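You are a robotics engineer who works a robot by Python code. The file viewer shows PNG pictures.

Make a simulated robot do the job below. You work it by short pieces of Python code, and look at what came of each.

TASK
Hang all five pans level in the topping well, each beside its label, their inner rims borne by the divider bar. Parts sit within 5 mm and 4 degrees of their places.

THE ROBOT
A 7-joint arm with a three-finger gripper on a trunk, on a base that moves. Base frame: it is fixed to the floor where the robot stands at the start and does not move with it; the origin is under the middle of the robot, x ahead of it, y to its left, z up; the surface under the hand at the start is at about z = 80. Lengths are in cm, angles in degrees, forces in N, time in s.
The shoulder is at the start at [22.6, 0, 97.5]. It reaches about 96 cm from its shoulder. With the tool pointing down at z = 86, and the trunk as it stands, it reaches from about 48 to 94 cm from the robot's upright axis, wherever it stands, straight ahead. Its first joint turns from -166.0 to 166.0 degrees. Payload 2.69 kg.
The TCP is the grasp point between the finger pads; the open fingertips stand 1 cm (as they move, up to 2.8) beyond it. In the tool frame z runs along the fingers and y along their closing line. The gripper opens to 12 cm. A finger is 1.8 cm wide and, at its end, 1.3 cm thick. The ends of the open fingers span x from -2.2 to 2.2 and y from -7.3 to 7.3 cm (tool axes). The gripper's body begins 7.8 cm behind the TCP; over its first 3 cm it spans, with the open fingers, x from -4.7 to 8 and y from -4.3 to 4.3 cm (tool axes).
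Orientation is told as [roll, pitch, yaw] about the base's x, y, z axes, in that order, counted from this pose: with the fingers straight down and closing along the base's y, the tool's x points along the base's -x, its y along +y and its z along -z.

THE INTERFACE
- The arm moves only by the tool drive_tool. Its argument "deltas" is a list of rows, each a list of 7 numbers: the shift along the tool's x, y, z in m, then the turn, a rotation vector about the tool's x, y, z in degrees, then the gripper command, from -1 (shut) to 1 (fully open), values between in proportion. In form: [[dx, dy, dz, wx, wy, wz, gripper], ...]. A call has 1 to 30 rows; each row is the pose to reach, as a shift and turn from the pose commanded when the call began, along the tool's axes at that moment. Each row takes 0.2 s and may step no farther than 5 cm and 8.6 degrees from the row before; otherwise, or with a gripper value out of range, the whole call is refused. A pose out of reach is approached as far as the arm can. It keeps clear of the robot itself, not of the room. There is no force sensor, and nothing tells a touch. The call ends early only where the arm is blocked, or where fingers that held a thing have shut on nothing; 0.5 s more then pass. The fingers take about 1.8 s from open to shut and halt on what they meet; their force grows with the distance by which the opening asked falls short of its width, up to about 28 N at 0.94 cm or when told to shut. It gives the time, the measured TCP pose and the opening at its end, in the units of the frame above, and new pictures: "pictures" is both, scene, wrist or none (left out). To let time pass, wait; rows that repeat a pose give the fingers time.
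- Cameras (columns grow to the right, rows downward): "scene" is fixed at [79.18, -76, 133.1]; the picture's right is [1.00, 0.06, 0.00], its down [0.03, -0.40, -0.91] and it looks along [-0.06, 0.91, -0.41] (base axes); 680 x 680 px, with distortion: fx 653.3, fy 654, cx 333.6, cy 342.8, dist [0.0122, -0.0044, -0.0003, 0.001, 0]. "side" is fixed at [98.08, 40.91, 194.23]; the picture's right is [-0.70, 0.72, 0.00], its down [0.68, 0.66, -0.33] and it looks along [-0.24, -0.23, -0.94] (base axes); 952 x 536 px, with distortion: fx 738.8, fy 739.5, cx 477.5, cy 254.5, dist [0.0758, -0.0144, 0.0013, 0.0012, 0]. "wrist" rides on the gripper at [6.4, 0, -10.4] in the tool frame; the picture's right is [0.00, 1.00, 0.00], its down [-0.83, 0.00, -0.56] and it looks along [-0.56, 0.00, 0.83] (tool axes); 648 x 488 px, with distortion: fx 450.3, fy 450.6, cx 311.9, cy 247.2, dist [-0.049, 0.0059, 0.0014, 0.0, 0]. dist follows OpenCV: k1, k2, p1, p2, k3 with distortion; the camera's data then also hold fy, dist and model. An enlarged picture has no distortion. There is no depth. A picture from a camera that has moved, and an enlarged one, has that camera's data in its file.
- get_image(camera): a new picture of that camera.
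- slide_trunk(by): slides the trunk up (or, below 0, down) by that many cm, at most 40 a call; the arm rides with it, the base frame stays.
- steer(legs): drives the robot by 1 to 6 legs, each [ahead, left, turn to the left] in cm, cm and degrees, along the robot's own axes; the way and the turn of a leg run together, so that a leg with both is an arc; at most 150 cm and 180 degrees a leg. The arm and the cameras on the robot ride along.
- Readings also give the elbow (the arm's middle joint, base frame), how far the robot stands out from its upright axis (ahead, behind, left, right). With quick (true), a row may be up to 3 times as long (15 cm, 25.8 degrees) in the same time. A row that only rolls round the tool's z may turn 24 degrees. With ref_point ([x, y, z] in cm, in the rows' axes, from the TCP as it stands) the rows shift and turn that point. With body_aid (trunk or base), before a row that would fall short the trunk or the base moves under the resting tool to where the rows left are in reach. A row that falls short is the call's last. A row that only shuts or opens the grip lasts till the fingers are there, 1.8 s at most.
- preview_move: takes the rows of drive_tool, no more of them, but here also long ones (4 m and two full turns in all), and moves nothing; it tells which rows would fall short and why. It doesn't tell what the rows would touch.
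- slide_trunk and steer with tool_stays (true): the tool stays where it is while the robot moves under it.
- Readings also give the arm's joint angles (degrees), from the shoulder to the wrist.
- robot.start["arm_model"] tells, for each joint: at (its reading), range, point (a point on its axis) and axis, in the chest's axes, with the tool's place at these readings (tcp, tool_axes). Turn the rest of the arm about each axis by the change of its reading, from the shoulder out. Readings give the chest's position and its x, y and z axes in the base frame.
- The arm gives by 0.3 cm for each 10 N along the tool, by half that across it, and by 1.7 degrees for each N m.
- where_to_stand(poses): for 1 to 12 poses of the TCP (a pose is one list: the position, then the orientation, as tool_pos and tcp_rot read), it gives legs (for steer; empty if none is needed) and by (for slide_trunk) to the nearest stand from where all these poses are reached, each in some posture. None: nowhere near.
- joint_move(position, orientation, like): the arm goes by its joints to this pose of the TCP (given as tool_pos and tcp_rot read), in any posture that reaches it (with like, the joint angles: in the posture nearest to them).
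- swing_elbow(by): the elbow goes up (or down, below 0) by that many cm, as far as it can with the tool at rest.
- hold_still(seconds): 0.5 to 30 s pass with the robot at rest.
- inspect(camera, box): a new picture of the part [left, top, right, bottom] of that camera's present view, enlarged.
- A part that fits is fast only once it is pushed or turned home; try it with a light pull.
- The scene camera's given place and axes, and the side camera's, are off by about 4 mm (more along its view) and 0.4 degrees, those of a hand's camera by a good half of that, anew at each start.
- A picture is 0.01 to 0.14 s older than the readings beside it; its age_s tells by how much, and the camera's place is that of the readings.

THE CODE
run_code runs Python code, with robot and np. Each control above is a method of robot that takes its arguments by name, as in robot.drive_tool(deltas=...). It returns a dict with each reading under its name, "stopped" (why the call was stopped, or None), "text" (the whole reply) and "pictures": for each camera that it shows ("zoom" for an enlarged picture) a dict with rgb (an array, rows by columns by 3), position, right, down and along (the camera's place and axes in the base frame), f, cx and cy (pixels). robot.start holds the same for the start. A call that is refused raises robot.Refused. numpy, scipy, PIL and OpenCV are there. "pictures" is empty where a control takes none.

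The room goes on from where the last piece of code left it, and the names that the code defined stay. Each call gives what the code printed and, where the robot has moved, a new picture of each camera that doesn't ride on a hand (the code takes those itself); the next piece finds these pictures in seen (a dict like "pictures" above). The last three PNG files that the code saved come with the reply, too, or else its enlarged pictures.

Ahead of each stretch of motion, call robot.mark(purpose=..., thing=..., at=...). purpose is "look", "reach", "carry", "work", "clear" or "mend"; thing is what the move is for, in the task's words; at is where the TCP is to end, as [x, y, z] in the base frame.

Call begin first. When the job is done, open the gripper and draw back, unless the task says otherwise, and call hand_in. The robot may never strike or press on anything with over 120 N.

Request:
begin()

```text
The code runs in /workdir/runs/start0.
clock: 0.0
tool_pos: [55.52, -2.08, 105.71]
tcp_rot: [-0.1, -0.1, 0.0]
width: 11.99
joint angles: [-60.3, 112.1, 50.9, 112.5, 51.6, 113.3, 111.6]
elbow: [40.92, 27.11, 113.01]
trunk travel left (down, up): [-55.2, 6.1]
robot x, y, heading: [0.37, -0.0, -0.3]
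stands out: [60.2, 30.6, 33.6, 30.6]
chest position: [12.63, -0.09, 97.53]
chest axes: [[1.0, 0.0, 0.0], [0.0, 1.0, 0.0], [0.0, 0.0, 1.0]]
at 0 s; pictures: scene, side
```

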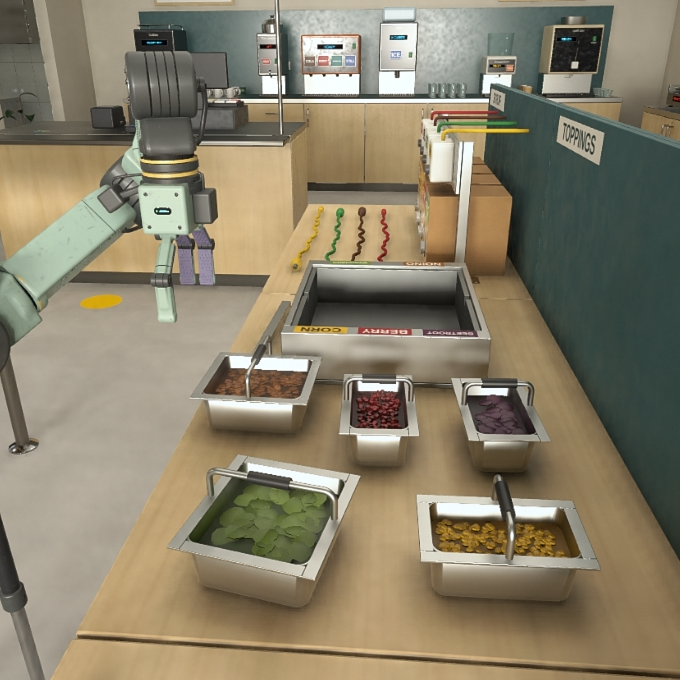

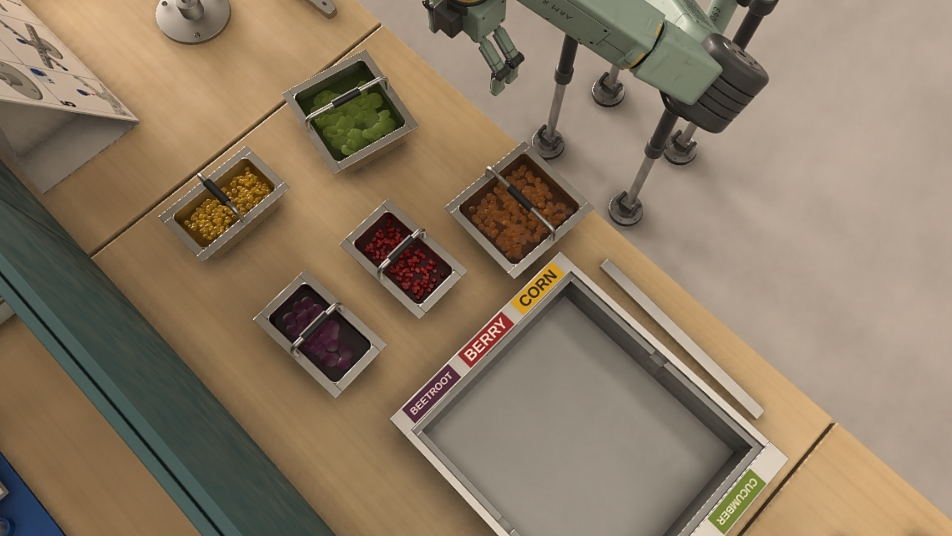

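```python
import numpy as np, cv2
from PIL import Image
print(robot.start.keys())
for k,v in robot.start.items():
    if k not in('pictures','text'): print(k,v)
for k,p in robot.start['pictures'].items():
    print(k,{a:(b if a!='rgb' else b.shape) for a,b in p.items()})
r=robot.inspect(camera='side',box=[540,230,800,490]); z1=r['pictures']['zoom']; print({a:(b if a!='rgb' else b.shape) for a,b in z1.items()})
r=robot.inspect(camera='side',box=[380,340,600,536]); z2=r['pictures']['zoom']
r=robot.inspect(camera='scene',box=[240,220,520,420]); z3=r['pictures']['zoom']
for n,z in zip('abc',(z1,z2,z3)): Image.fromarray(z['rgb']).save(n+'.png')
```

```text
dict_keys(['stopped', 'text', 'clock', 'tool_pos', 'tcp_rot', 'width', 'joint angles', 'elbow', 'trunk travel left (down, up)', 'robot x, y, heading', 'stands out', 'chest position', 'chest axes', 'pictures', 'arm_model'])
stopped None
clock 0.0
tool_pos [55.52, -2.08, 105.71]
tcp_rot [-0.1, -0.1, 0.0]
width 11.99
joint angles [-60.3, 112.1, 50.9, 112.5, 51.6, 113.3, 111.6]
elbow [40.92, 27.11, 113.01]
trunk travel left (down, up) [-55.2, 6.1]
robot x, y, heading [0.37, -0.0, -0.3]
stands out [60.2, 30.6, 33.6, 30.6]
chest position [12.63, -0.09, 97.53]
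chest axes [[1.0, 0.0, 0.0], [0.0, 1.0, 0.0], [0.0, 0.0, 1.0]]
arm_model {'at': [-60.28, 112.07, 50.94, 112.54, 51.59, 113.26, 111.64], 'range': [[-164.0, 164.0], [-66.0, 124.0], [-147.0, 147.0], [2.0, 147.0], [-164.0, 164.0], [-115.0, 115.0], [-172.0, 172.0]], 'point': [[10.0, 0.0, 10.0], [10.0, 0.0, 0.0], [14.96, 8.69, 4.06], [28.5, 26.89, 15.58], [34.65, 18.88, 22.15], [42.93, -2.03, 31.83], [42.94, -2.03, 24.83]], 'axis': [[0.0, 0.0, -1.0], [0.8685, -0.4957, 0.0], [0.4594, 0.8049, 0.3757], [0.6919, -0.059, -0.7196], [0.3384, -0.8539, 0.3954], [0.9296, 0.3685, 0.0003], [0.0005, -0.0004, -1.0]], 'slides': [False, False, False, False, False, False, False], 'tcp': [42.95, -2.04, 8.29], 'tool_axes': [[-1.0, 0.0003, -0.0005], [0.0003, 1.0, -0.0004], [0.0005, -0.0004, -1.0]]}
scene {'position': array([ 79.18, -76.  , 133.1 ]), 'right': array([0.998 , 0.0633, 0.    ]), 'down': array([ 0.0257, -0.4049, -0.914 ]), 'along': array([-0.0578,  0.9122, -0.4057]), 'f': 653.3, 'cx': 333.6, 'cy': 342.8, 'fy': 654.0, 'dist': array([ 0.0122, -0.0044, -0.0003,  0.001 ,  0.    ]), 'model': 'radial', 'age_s': 0.035, 'rgb': (680, 680, 3)}
wrist {'position': array([ 49.21,  -2.06, 116.21]), 'right': array([-0.0051,  1.    , -0.    ]), 'down': array([0.8309, 0.0042, 0.5564]), 'along': array([ 0.5564,  0.0027, -0.8309]), 'f': 450.3, 'cx': 311.9, 'cy': 247.2, 'fy': 450.6, 'dist': array([-0.049 ,  0.0059,  0.0014,  0.    ,  0.    ]), 'model': 'radial', 'age_s': 0.026, 'rgb': (488, 648, 3)}
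side {'position': array([ 98.08,  40.91, 194.23]), 'right': array([-0.6987,  0.7154,  0.    ]), 'down': array([ 0.6751,  0.6594, -0.3307]), 'along': array([-0.2366, -0.2311, -0.9437]), 'f': 738.8, 'cx': 477.5, 'cy': 254.5, 'fy': 739.5, 'dist': array([ 0.0758, -0.0144,  0.0013,  0.0012,  0.    ]), 'model': 'radial', 'age_s': 0.052, 'rgb': (536, 952, 3)}
{'position': array([ 98.08,  40.91, 194.23]), 'right': array([-0.6987,  0.7154,  0.    ]), 'down': array([ 0.6751,  0.6594, -0.3307]), 'along': array([-0.2366, -0.2311, -0.9437]), 'f': 1539.7, 'cx': 80.4, 'cy': 50.9, 'age_s': 0.052, 'rgb': (537, 952, 3)}
at 0 s; pictures: a.png, b.png, c.png
```

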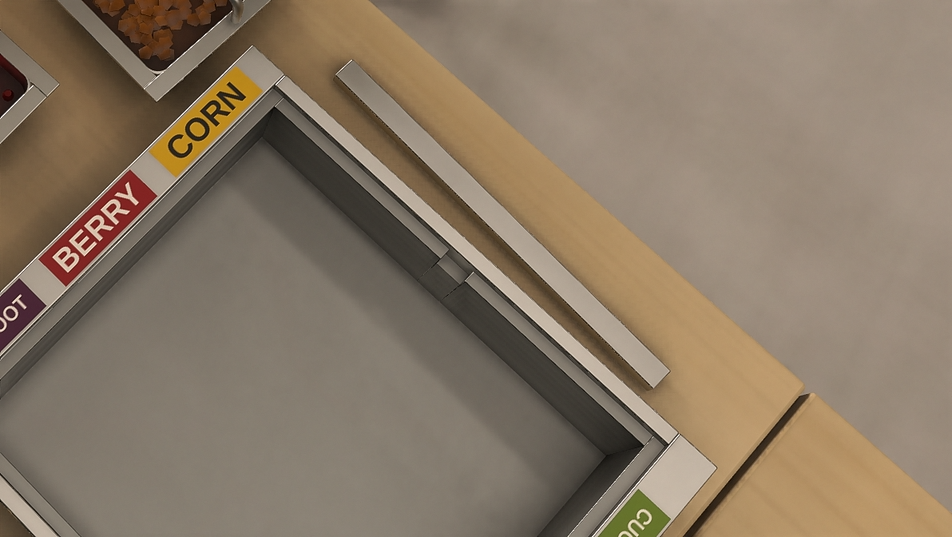

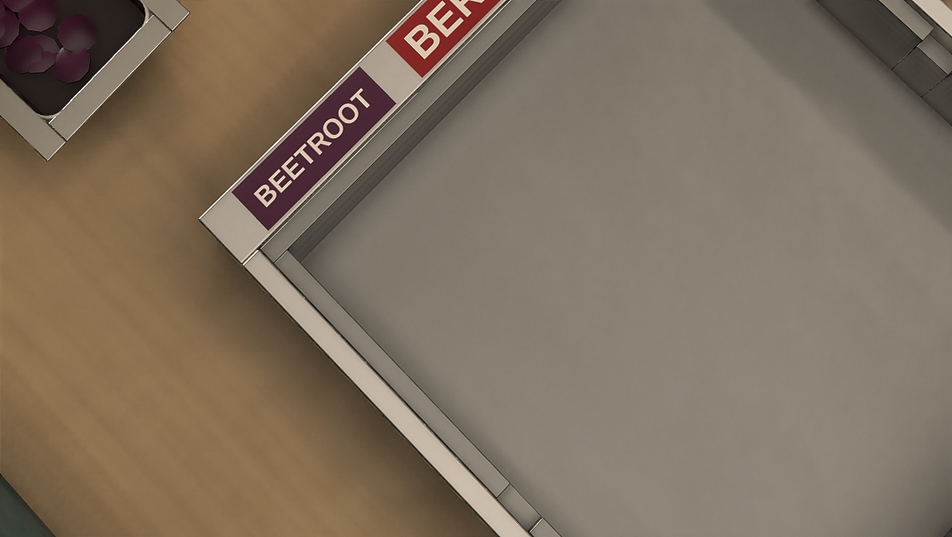

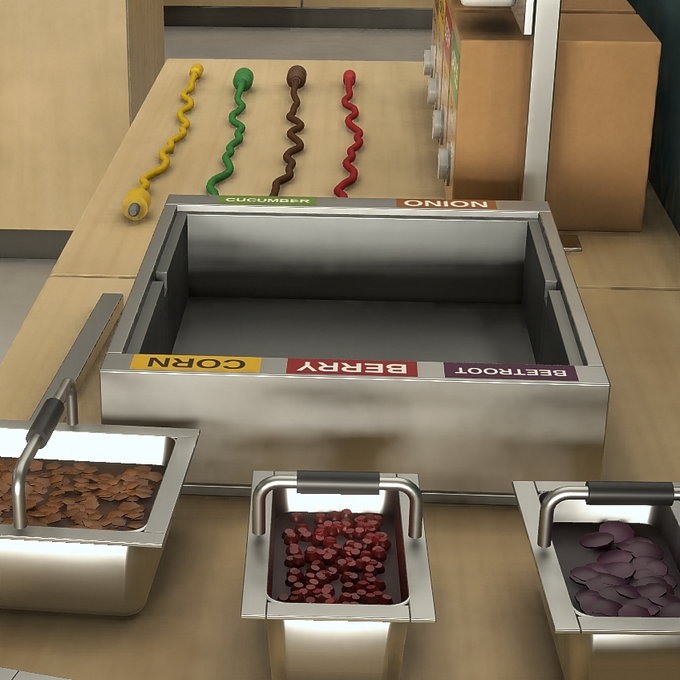

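```python
from scipy.spatial.transform import Rotation as Rot
from scipy.optimize import least_squares
def K(c): return np.array([[c['f'],0,c['cx']],[0,c.get('fy',c['f']),c['cy']],[0,0,1.]])
def Rm(c):
    M=np.array([c['right'],c['down'],c['along']],float); u,s,vt=np.linalg.svd(M); return u@vt
def ray(c,uv):
    p=cv2.undistortPoints(np.array([[uv]],float),K(c),np.array(c.get('dist',np.zeros(5)),float))[0,0]
    d=Rm(c).T@np.array([p[0],p[1],1]); return np.array(c['position'],float),d/np.linalg.norm(d)
def onz(c,uv,z):
    o,d=ray(c,uv); return o+d*(z-o[2])/d[2]
def proj(c,P):
    P=np.atleast_2d(np.array(P,float)); Q=(P-c['position'])@Rm(c).T
    return cv2.projectPoints(Q,np.zeros(3),np.zeros(3),K(c),np.array(c.get('dist',np.zeros(5)),float))[0][:,0]
def tri(*obs):
    A=np.zeros((3,3));b=np.zeros(3);rs=[ray(c,uv) for c,uv in obs]
    for o,d in rs:
        M=np.eye(3)-np.outer(d,d);A+=M;b+=M@o
    P=np.linalg.solve(A,b)
    return P,[round(float(np.linalg.norm(np.cross(P-o,d))),2) for o,d in rs]
def zoom(cam,box,name=None):
    z=robot.inspect(camera=cam,box=box)['pictures']['zoom']
    if name: Image.fromarray(z['rgb']).save(name+'.png')
    return z
np.set_printoptions(precision=2,suppress=True,linewidth=150)
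S0=robot.start['pictures']
Image.fromarray(S0['wrist']['rgb']).save('w.png')
zA=zoom('side',[140,40,480,270],'a'); zB=zoom('side',[240,130,620,410],'b')
print(tri((z1,(252,46)),(z3,(101,370))))
print(tri((z2,(199,218)),(z3,(609,384))))
print(tri((z1,(717,467)),(z3,(170,195))))
print('bar',tri((z1,(670,372)),(z3,(103,293))),tri((z1,(653,388)),(z3,(123,294))))
```

```text
(array([63.67, 24.03, 90.4 ]), [0.44, 0.44])
(array([98.09, 23.5 , 90.42]), [0.51, 0.51])
(array([64.31, 65.23, 90.6 ]), [0.61, 0.61])
bar (array([58.5 , 60.8 , 82.42]), [0.51, 0.51]) (array([60.33, 60.61, 82.45]), [0.57, 0.57])
at 0 s; pictures: w.png, a.png, b.png
```

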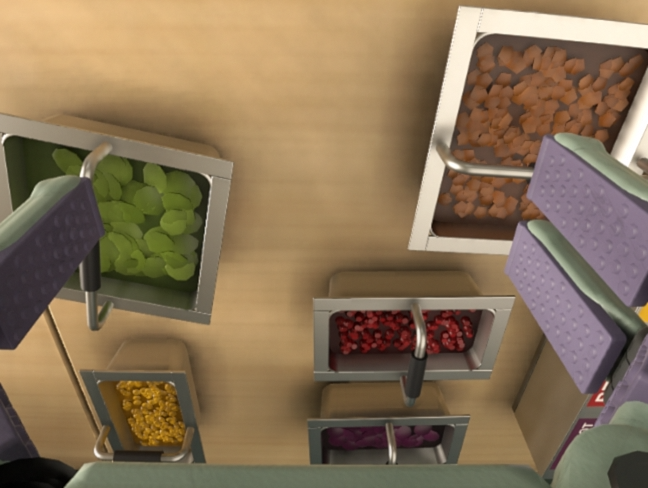

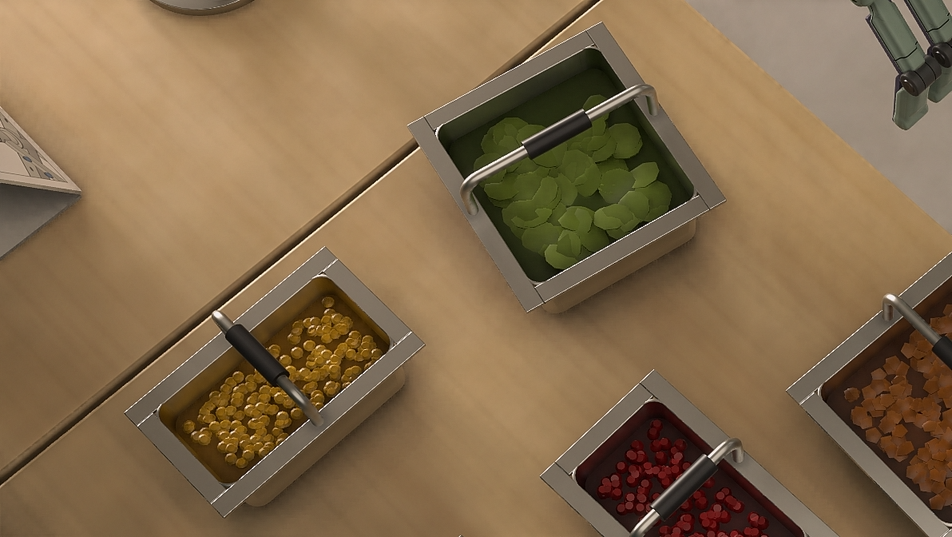

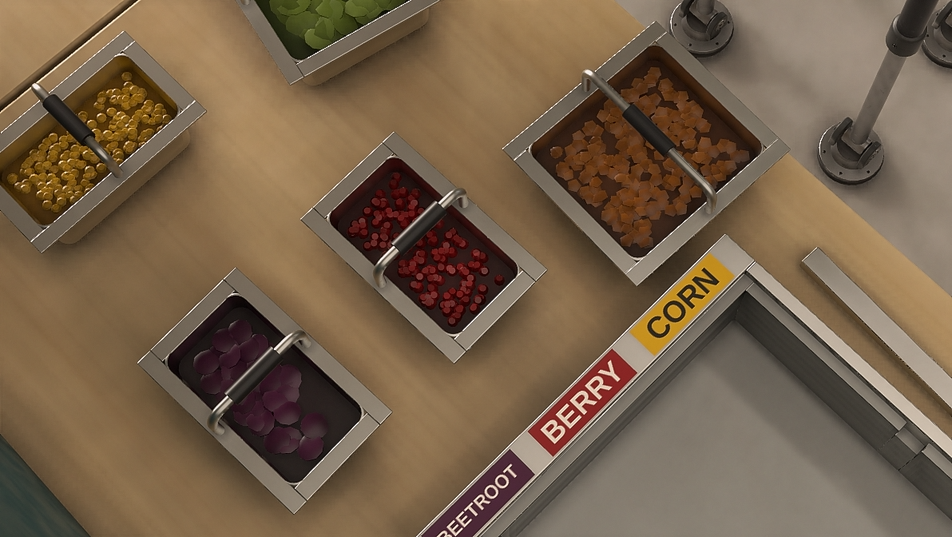

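```python
def mosaic(cam,box,s):
    c=S0[cam];H,W=c['rgb'].shape[:2]
    l,t,r,b=box; f=c['f']*s
    out=np.zeros((int((b-t)*s),int((r-l)*s),3),np.uint8)
    cx=(c['cx']-l)*s; cy=(c['cy']-t)*s
    w,h=W/s,H/s
    nx=max(1,int(np.ceil((r-l)/(w*.85))));ny=max(1,int(np.ceil((b-t)/(h*.85))))
    for x in np.linspace(l,max(l,r-w),nx):
        for y in np.linspace(t,max(t,b-h),ny):
            z=zoom(cam,[int(x),int(y),min(W,int(x+w)),min(H,int(y+h))])
            k=f/z['f']; M=np.array([[k,0,cx-k*z['cx']],[0,k,cy-k*z['cy']]])
            im=cv2.warpAffine(z['rgb'],M,out.shape[1::-1],flags=cv2.INTER_CUBIC)
            m=cv2.warpAffine(np.full(z['rgb'].shape[:2],255,np.uint8),M,out.shape[1::-1]); m=cv2.erode(m,np.ones((5,5)))==255
            out[m]=im[m]
    return dict(position=c['position'],right=c['right'],down=c['down'],along=c['along'],f=f,cx=cx,cy=cy,rgb=out,cam=cam)
import time;t0=time.time()
Mside=mosaic('side',[140,0,820,536],4)
Mscene=mosaic('scene',[130,200,620,640],4)
print(time.time()-t0,Mside['rgb'].shape,Mscene['rgb'].shape)
Image.fromarray(Mside['rgb']).resize((1360,1072)).save('a.png');Image.fromarray(Mscene['rgb']).resize((980,880)).save('b.png')
```

```text
48.3934121131897 (2144, 2720, 3) (1760, 1960, 3)
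at 0 s; pictures: a.png, b.png
```

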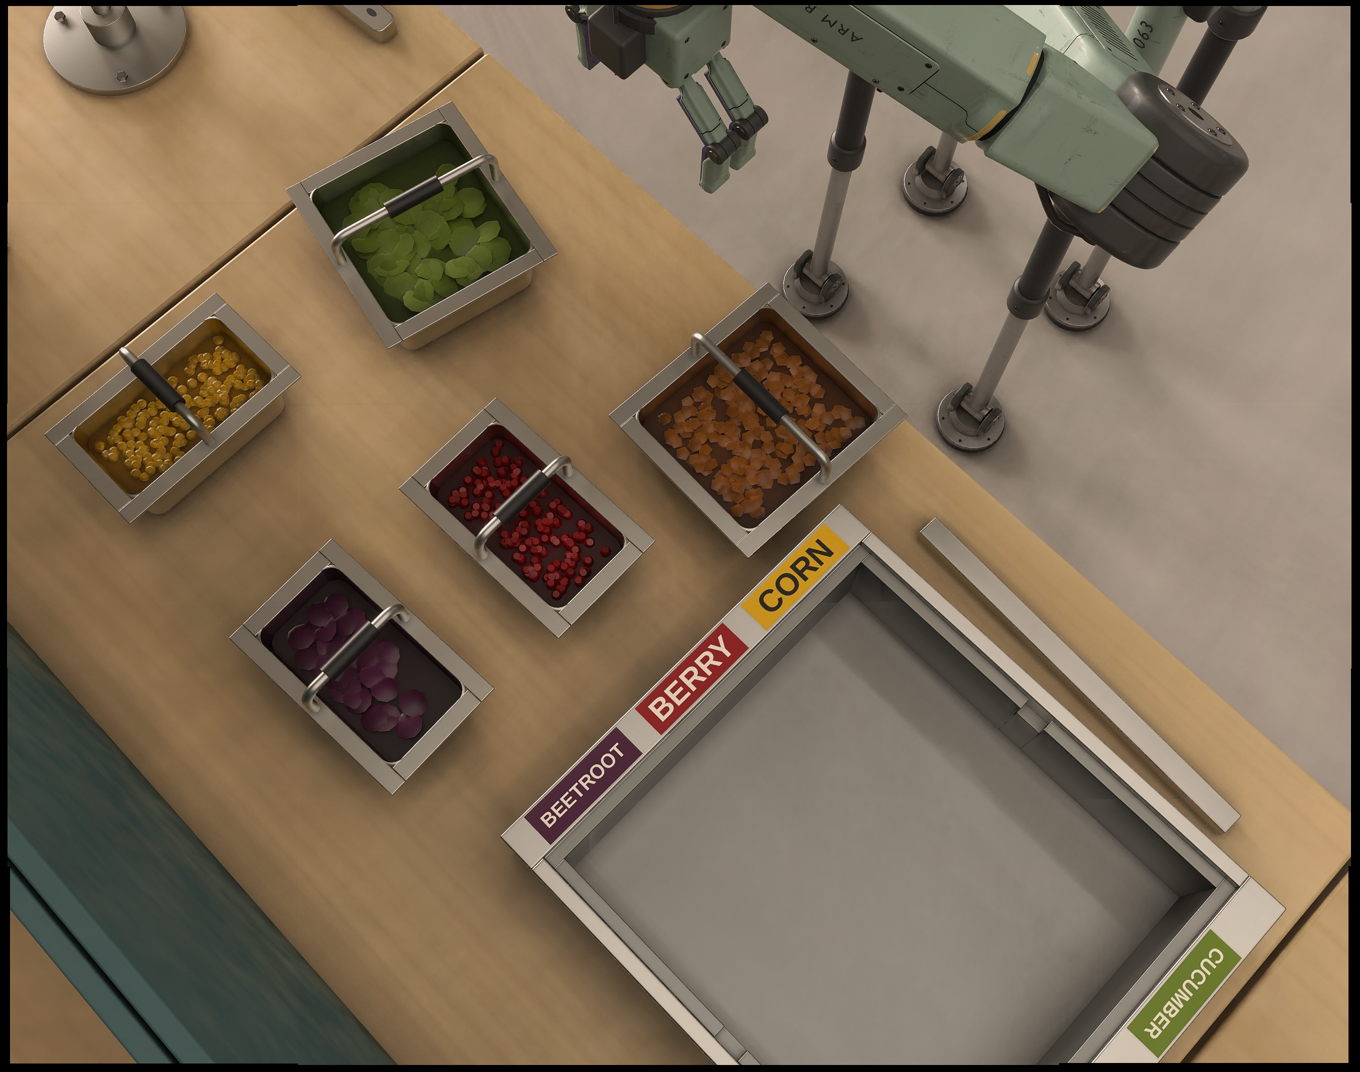

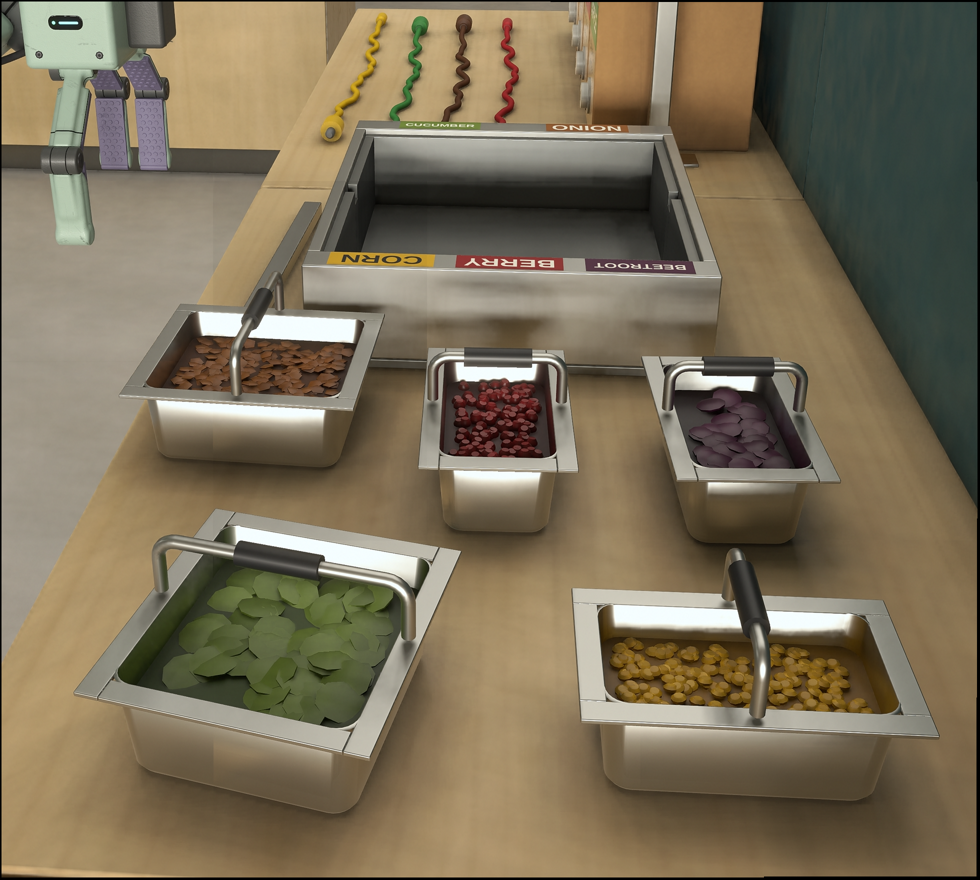

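```python
def tiles(c,pts,name,h=20,m=5,cols=6):
    ims=[]
    for k,p in pts.items():
        M=np.array([[m,0,m*(h-p[0])],[0,m,m*(h-p[1])]],float)
        im=cv2.warpAffine(c['rgb'],M,(2*h*m,2*h*m),flags=cv2.INTER_CUBIC).copy()
        cv2.circle(im,(h*m,h*m),2,(255,0,0),-1);cv2.putText(im,str(k),(3,14),0,0.5,(0,255,255),1);im[:1]=0;im[:,:1]=0
        ims.append(im)
    while len(ims)%cols: ims.append(ims[0]*0)
    Image.fromarray(np.vstack([np.hstack(ims[i:i+cols]) for i in range(0,len(ims),cols)])).save(name+'.png')
def mk(d,s): return {f'{n}{i}':np.array(p,float)*s+(s-1)/2 for n,l in d.items() for i,p in enumerate(l) if p}
Pside=mk(dict(cuc=[(452,101),(557,254),(389,348),(286,190)],corn=[(217,293),(301,376),(130,522),(45,434)],ber=[(496,398),(655,541),(559,637),(399,488)],beet=[(332,539),(493,689),(393,793),(229,636)],oni=[(769,283),(908,413),(748,557),(609,414)],well=[(840,505),(1286,909),None,(501,835)]),2)
Pscene=mk(dict(cuc=[(75,692),(216,510),(461,550),(369,758)],corn=[(581,721),(573,589),(884,600),(938,736)],ber=[(419,468),(428,348),(563,350),(578,471)],beet=[(677,479),(641,356),(778,358),(840,481)],oni=[(120,395),(180,304),(384,314),(353,409)],well=[(303,265),(359,121),(670,126),(721,277)]),2)
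tiles(Mside,Pside,'a');tiles(Mscene,Pscene,'b')
Mw0=mosaic('wrist',[0,0,648,488],2)
Image.fromarray(Mw0['rgb']).save('c.png')
```

```text
at 0 s; pictures: a.png, b.png, c.png
```

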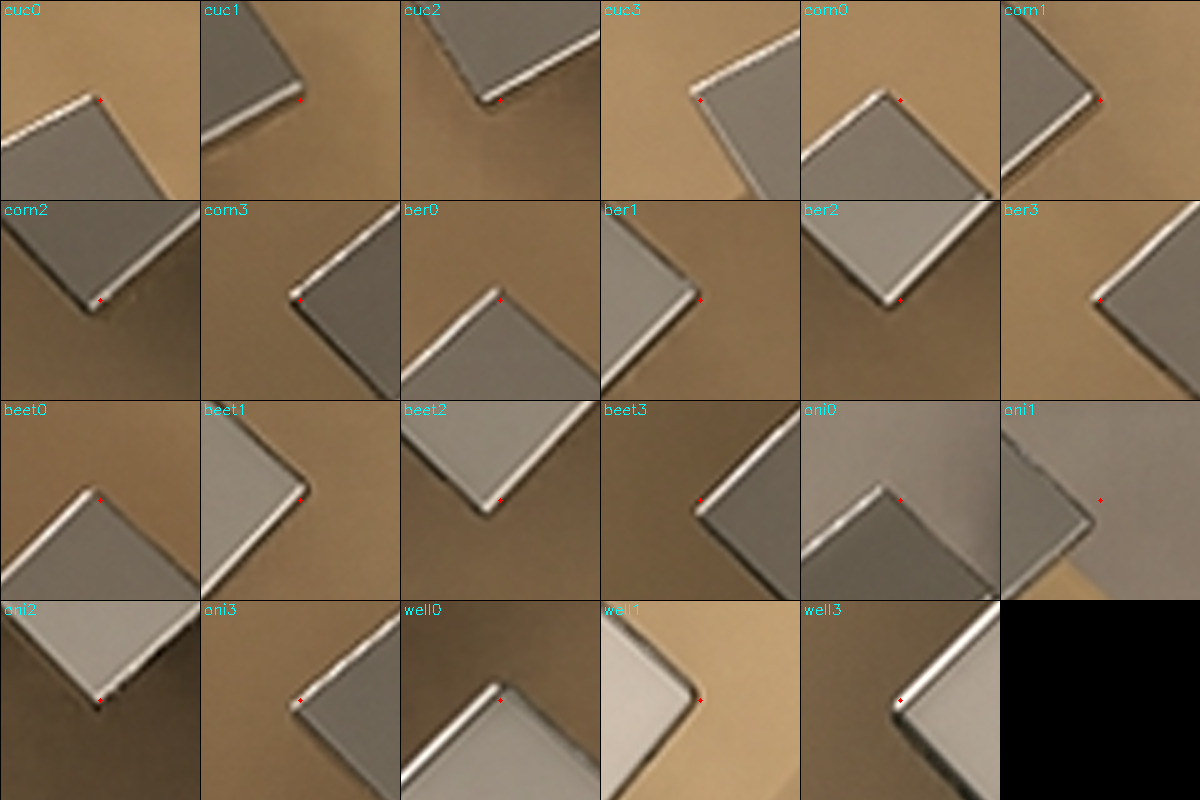

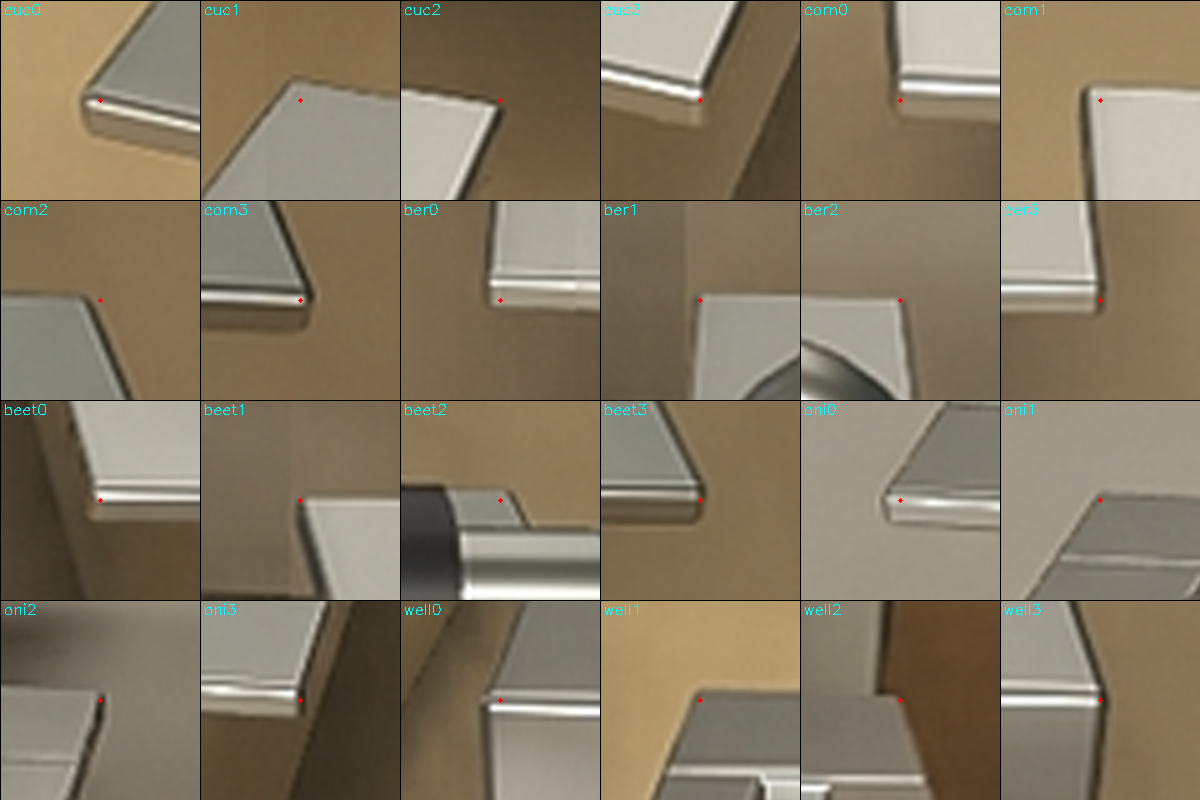

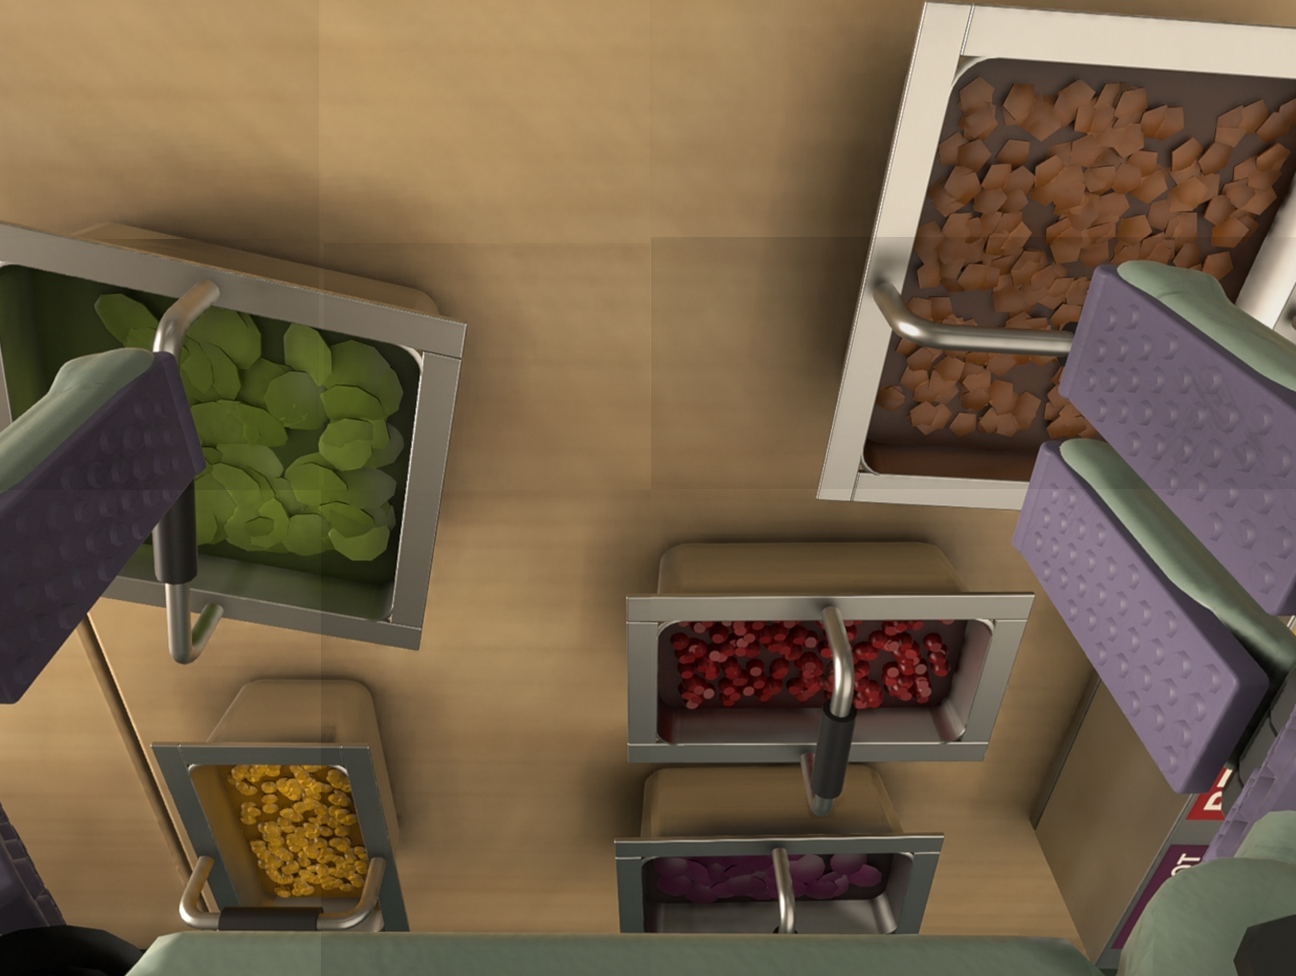

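```python
def corr(P,l,m=5):
    for k,d in zip(list(P),l): P[k]=P[k]+np.array(d)/m
corr(Pside,[(-4,-7),(4,-13),(-16,2),(-11,-10),(-14,-11),(-2,-5), (-9,8),(-11,-4),(-2,-12),(-1,-9),(-12,5),(-10,-3), (-7,-11),(8,-12),(-14,13),(-6,11),(-16,-14),(-7,22), (-3,6),(-10,6),(0,-19),(1,-5),(-9,10)])
corr(Pscene,[(-17,-1),(-8,-21),(1,3),(1,-8),(-4,-14),(-15,-13), (-15,-4),(12,-3),(-10,-17),(-2,-7),(0,-1),(-1,-13), (-8,-9),(-1,-3),(8,-10),(3,-7),(-16,-2),(-1,-8), (4,-8),(0,-7),(-15,3),(-3,-9),(-1,-3),(5,-3)])
Pw=mk(dict(cuc=[None,(467,324),(419,650)],ber=[(626,598),(1034,594),(982,760),(628,762)],oni=[(924,2),None,None,(816,499)],beet=[(614,840),(944,836)],corn=[(151,744),(370,747)]),1)
tiles(Mw0,Pw,'a')
def adj(c,d):
    c=dict(c);R=Rot.from_rotvec(np.radians(d[3:6])).as_matrix()
    c['position']=np.array(c['position'])+d[:3]
    for k in('right','down','along'): c[k]=R@np.array(c[k])
    return c
def rect(cx,cy,a,lx,ly,z):
    R=Rot.from_euler('z',a,degrees=True).as_matrix()
    return np.array([[-lx/2,-ly/2,0],[-lx/2,ly/2,0],[lx/2,ly/2,0],[lx/2,-ly/2,0]])@R.T+[cx,cy,z]
names=['cuc','corn','ber','beet','oni','well']
def model(p):
    sw,sl,bw,bl,zp,wx,wy,wz=p[18:26]
    dims=dict(cuc=(bw,bl,zp),corn=(sl,sw,zp),ber=(sw,sl,zp),beet=(sw,sl,zp),oni=(bl,bw,zp),well=(wx,wy,wz));D={}
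    for i,n in enumerate(names):
        for j,q in enumerate(rect(*p[3*i:3*i+3],*dims[n])): D[f'{n}{j}']=q
    return D
def res(p,det=False):
    D=model(p);r=[]
    for i,(c,P,sp,sa) in enumerate([(Mside,Pside,.4,.4),(Mscene,Pscene,.4,.4),(Mw0,Pw,.22,.25)]):
        d=p[26+6*i:32+6*i];cc=adj(c,d)
        e=(proj(cc,[D[k] for k in P])-np.array(list(P.values())))
        if det: print(c['cam'],d,e.std(),np.abs(e).max())
        r+=[e.ravel()/1.0,d[:3]/sp,d[3:]/sa]
    return np.concatenate(r)
p0=np.r_[67,-15,-10,90,-15,0,79,5,0,95,5,0,62,10,0,81,45,0,10.8,17.6,16.2,17.6,86.5,34,41,90,np.zeros(18)]
sol=least_squares(res,p0);p=sol.x;res(p,True)
print(p[:18].reshape(6,3),p[18:26])
```

```text
side [ 0.19 -0.06  0.11  0.18  0.05 -0.1 ] 0.33276213756222317 0.830892060431097
scene [-0.22  0.08 -0.16 -0.22  0.33  0.32] 0.2875318938329867 0.866007303403876
wrist [ 0.01 -0.01  0.02 -0.13  0.09  0.08] 0.4701257913250484 1.007410121515079
[[ 67.72 -17.85 -12.9 ]
 [ 92.55 -19.64  -0.14]
 [ 79.44   6.92   0.98]
 [ 96.15   6.55   2.14]
 [ 60.93  14.09  -3.21]
 [ 80.56  44.83  -0.73]] [10.58 17.42 16.01 17.43 86.57 34.8  41.76 89.61]
at 0 s; pictures: a.png
```

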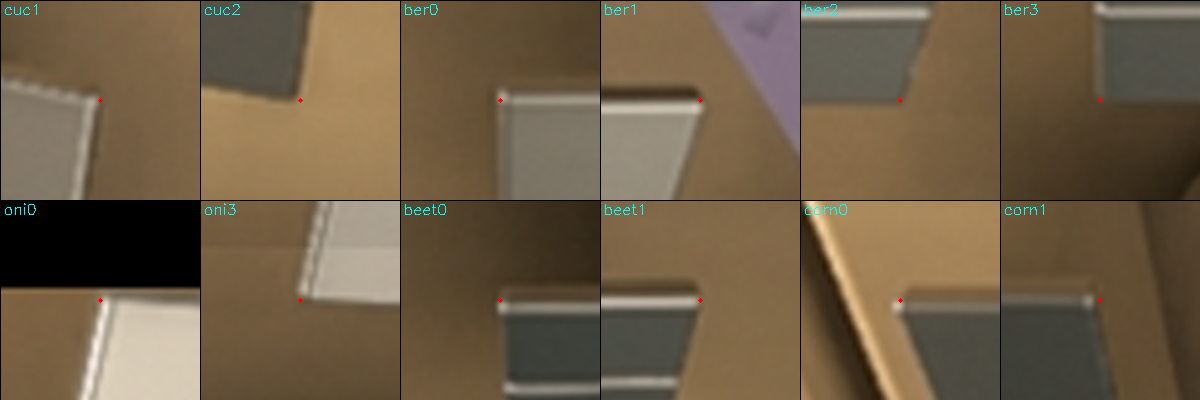

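```python
dcal=dict(side=p[26:32].copy(),scene=p[32:38].copy());dw0=p[38:44].copy()
OBJ={n:p[3*i:3*i+3].copy() for i,n in enumerate(names)}
Cside=adj(Mside,dcal['side']);Cscene=adj(Mscene,dcal['scene']);Cw0=adj(Mw0,dw0)
def zat(cam,P,s=6,name=None):
    c=adj(S0[cam],dcal[cam]);H,W=c['rgb'].shape[:2];u,v=proj(c,P)[0];w,h=W/s,H/s
    l=np.clip(u-w/2,0,W-w);t=np.clip(v-h/2,0,H-h)
    return adj(zoom(cam,[int(l),int(t),int(l+w),int(t+h)],name),dcal[cam])
za=zat('side',[64.5,45,88],8,'a');zb=zat('scene',[63,45,87],7,'b');zc=zat('scene',[96,45,88],7,'c')
```

```text
at 0 s; pictures: a.png, b.png, c.png
```

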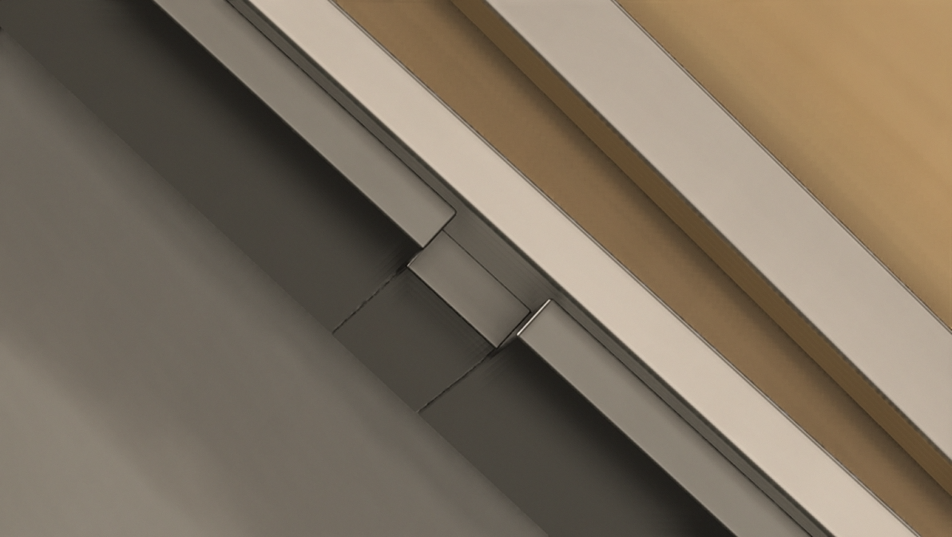

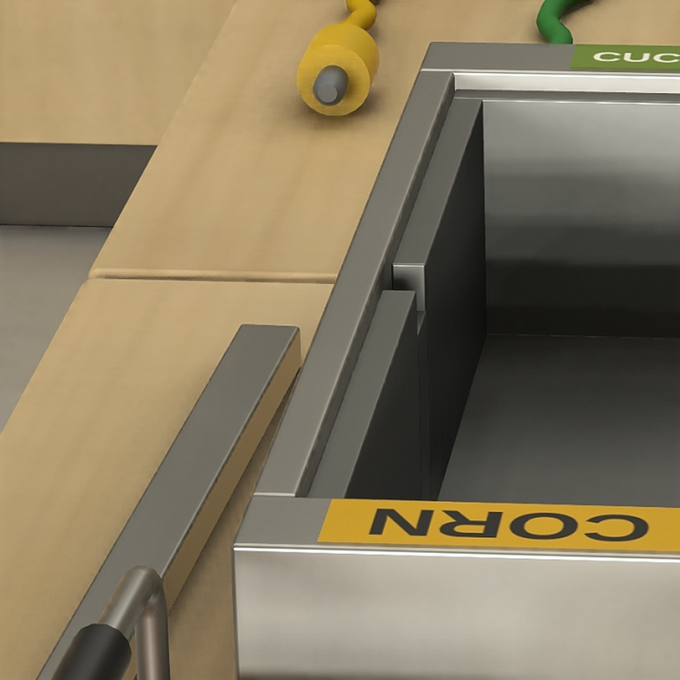

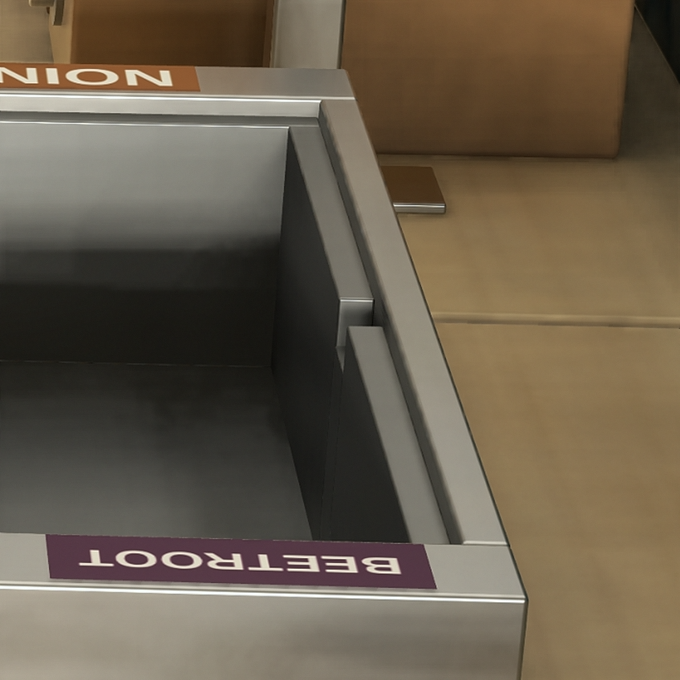

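```python
def Rz(a): return Rot.from_euler('z',a,degrees=True).as_matrix()
def loc(P,n='well'): o=OBJ[n]; return (np.array(P)-[o[0],o[1],0])@Rz(o[2])
def glo(P,n='well'): o=OBJ[n]; return np.array(P,float)@Rz(o[2]).T+[o[0],o[1],0]
for nm,a,b in [('near in',(423,248),(414,291)),('near out',(457,211),(383,290)),('far in',(517,335),(424,265)),('far out',(550,299),(394,264)),('far floor in',(498,348),(425,311))]:
    P,e=tri((za,a),(zb,b));print(nm,loc(P),e)
for uv in [(339,300),(373,300),(348,326),(383,327),(288,126),(319,118)]: print('R',uv,loc(onz(zc,uv,88.8)))
for uv in [(320,100),(465,544)]: print('Rtop',uv,loc(onz(zc,uv,89.61)))
for uv in [(454,73),(296,496)]: print('Ltop',uv,loc(onz(zb,uv,89.61)))
print('L ledge corner',loc(onz(zb,(483,99),88.8)))
zd=zat('side',[61,61,85],7,'a');ze=zat('side',[61,28,85],7,'b');zf=zat('side',[96,36,88],4,'c')
```

```text
near in [-15.31  -1.1   89.03] [0.01, 0.01]
near out [-16.22  -1.1   89.05] [0.03, 0.03]
far in [-15.29   1.12  89.02] [0.0, 0.0]
far out [-16.18   1.12  89.03] [0.03, 0.03]
far floor in [-15.3    1.1   87.63] [0.01, 0.01]
R (339, 300) [15.36  1.61 88.8 ]
R (373, 300) [16.31  1.67 88.8 ]
R (348, 326) [15.4  -0.47 88.8 ]
R (383, 327) [16.35 -0.49 88.8 ]
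R (288, 126) [15.36 17.39 88.8 ]
R (319, 118) [16.39 18.26 88.8 ]
Rtop (320, 100) [16.3  17.55 89.61]
Rtop (465, 544) [ 16.38 -17.66  89.61]
Ltop (454, 73) [-16.24  17.52  89.61]
Ltop (296, 496) [-16.28 -17.6   89.61]
L ledge corner [-15.31  17.41  88.8 ]
at 0 s; pictures: a.png, b.png, c.png
```

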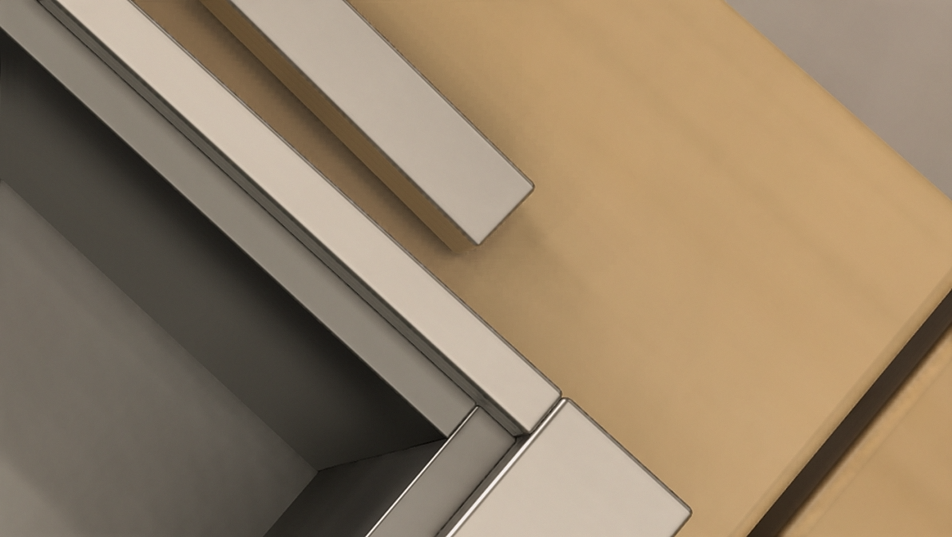

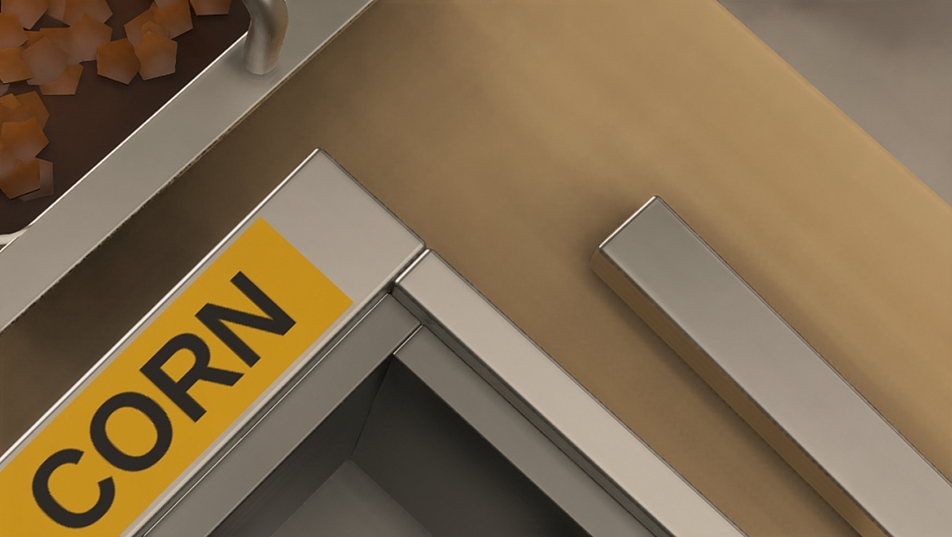

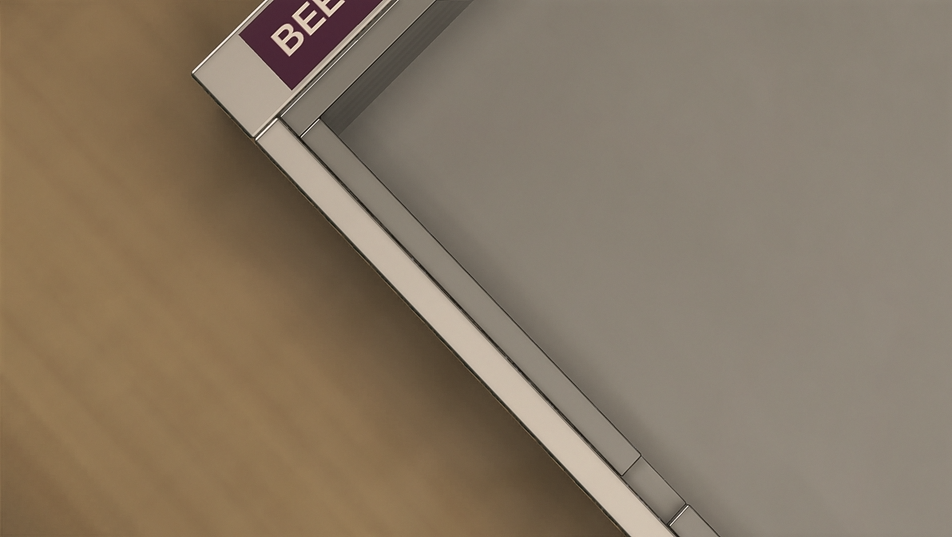

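```python
print(tri((zd,(536,187)),(zb,(241,324))),tri((zd,(479,246)),(zb,(299,326))))
zb_=81.42
B=np.array([onz(zd,(536,187),zb_),onz(zd,(479,246),zb_),onz(ze,(598,248),zb_),onz(ze,(657,194),zb_)]);print(B,B.mean(0))
v=(B[0]+B[1]-B[2]-B[3])/2;print('len',np.linalg.norm(v),'ang',np.degrees(np.arctan2(v[1],v[0])),'w',np.linalg.norm(B[0]-B[1]),np.linalg.norm(B[2]-B[3]))
print('bottom',tri((zd,(457,255)),(zb,(300,366))))
for uv in [(641,457),(687,504),(319,119)]: print(loc(onz(zf,uv,89.03)))
print(loc(onz(zf,(278,116),89.61)),loc(onz(ze,(394,285),89.61)),loc(onz(zd,(530,434),89.61)),loc(onz(zd,(446,438),89.03)),loc(onz(ze,(392,354),89.03)))
# handles: grip ends (side, scene; half-res mosaic px)
H=dict(cuc=[((440,185),(236,553)),((387,211),(321,568))],ber=[((545,474),(465,356)),((499,517),(532,358))],beet=[((371,627),(703,365)),((327,672),(773,367))],corn=[((137,365),(740,567)),((178,406),(755,623))],oni=[((740,373),(265,296)),((783,416),(251,320))])
for n,l in H.items():
    for a,b in l:
        P,e=tri((Cside,np.array(a)*2+.5),(Cscene,np.array(b)*2+.5));print(n,loc(P,n),e)
zg=zat('scene',[79.4,4,86],5,'a');zh=zat('side',[79.4,7,87],4,'b');zi=zat('scene',[55.5,-2,111],3.5,'c')
```

```text
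(array([57.55, 61.41, 81.38]), [0.01, 0.01]) (array([59.44, 61.28, 81.4 ]), [0.03, 0.03])
[[57.55 61.4  81.42]
 [59.42 61.28 81.42]
 [57.48 29.11 81.42]
 [55.55 29.22 81.42]] [57.5  45.25 81.42]
len 32.236775391290465 ang 86.50634232605462 w 1.8698788141800387 1.9342654123592682
bottom (array([59.44, 61.31, 80.  ]), [0.02, 0.02])
[15.35 -1.06 89.03]
[15.33  1.05 89.03]
[ 15.33 -16.69  89.03]
[ 16.27 -17.69  89.61] [-16.26 -17.63  89.61] [-16.33  17.71  89.61] [-15.28  16.7   89.03] [-15.29 -16.69  89.03]
cuc [-2.48  0.12 90.17] [0.1, 0.1]
cuc [ 2.42  0.01 90.3 ] [0.02, 0.02]
ber [-2.42 -0.   90.38] [0.11, 0.11]
ber [ 2.33 -0.09 90.36] [0.1, 0.1]
beet [-2.29 -0.09 90.39] [0.09, 0.09]
beet [ 2.34 -0.11 90.31] [0.12, 0.12]
corn [-0.29 -0.83 92.83] [0.49, 0.49]
corn [ 0.33  1.06 87.97] [0.43, 0.43]
oni [ 0.85 -1.8  92.31] [0.31, 0.31]
oni [-0.91  1.84 88.33] [0.11, 0.11]
at 0 s; pictures: a.png, b.png, c.png
```

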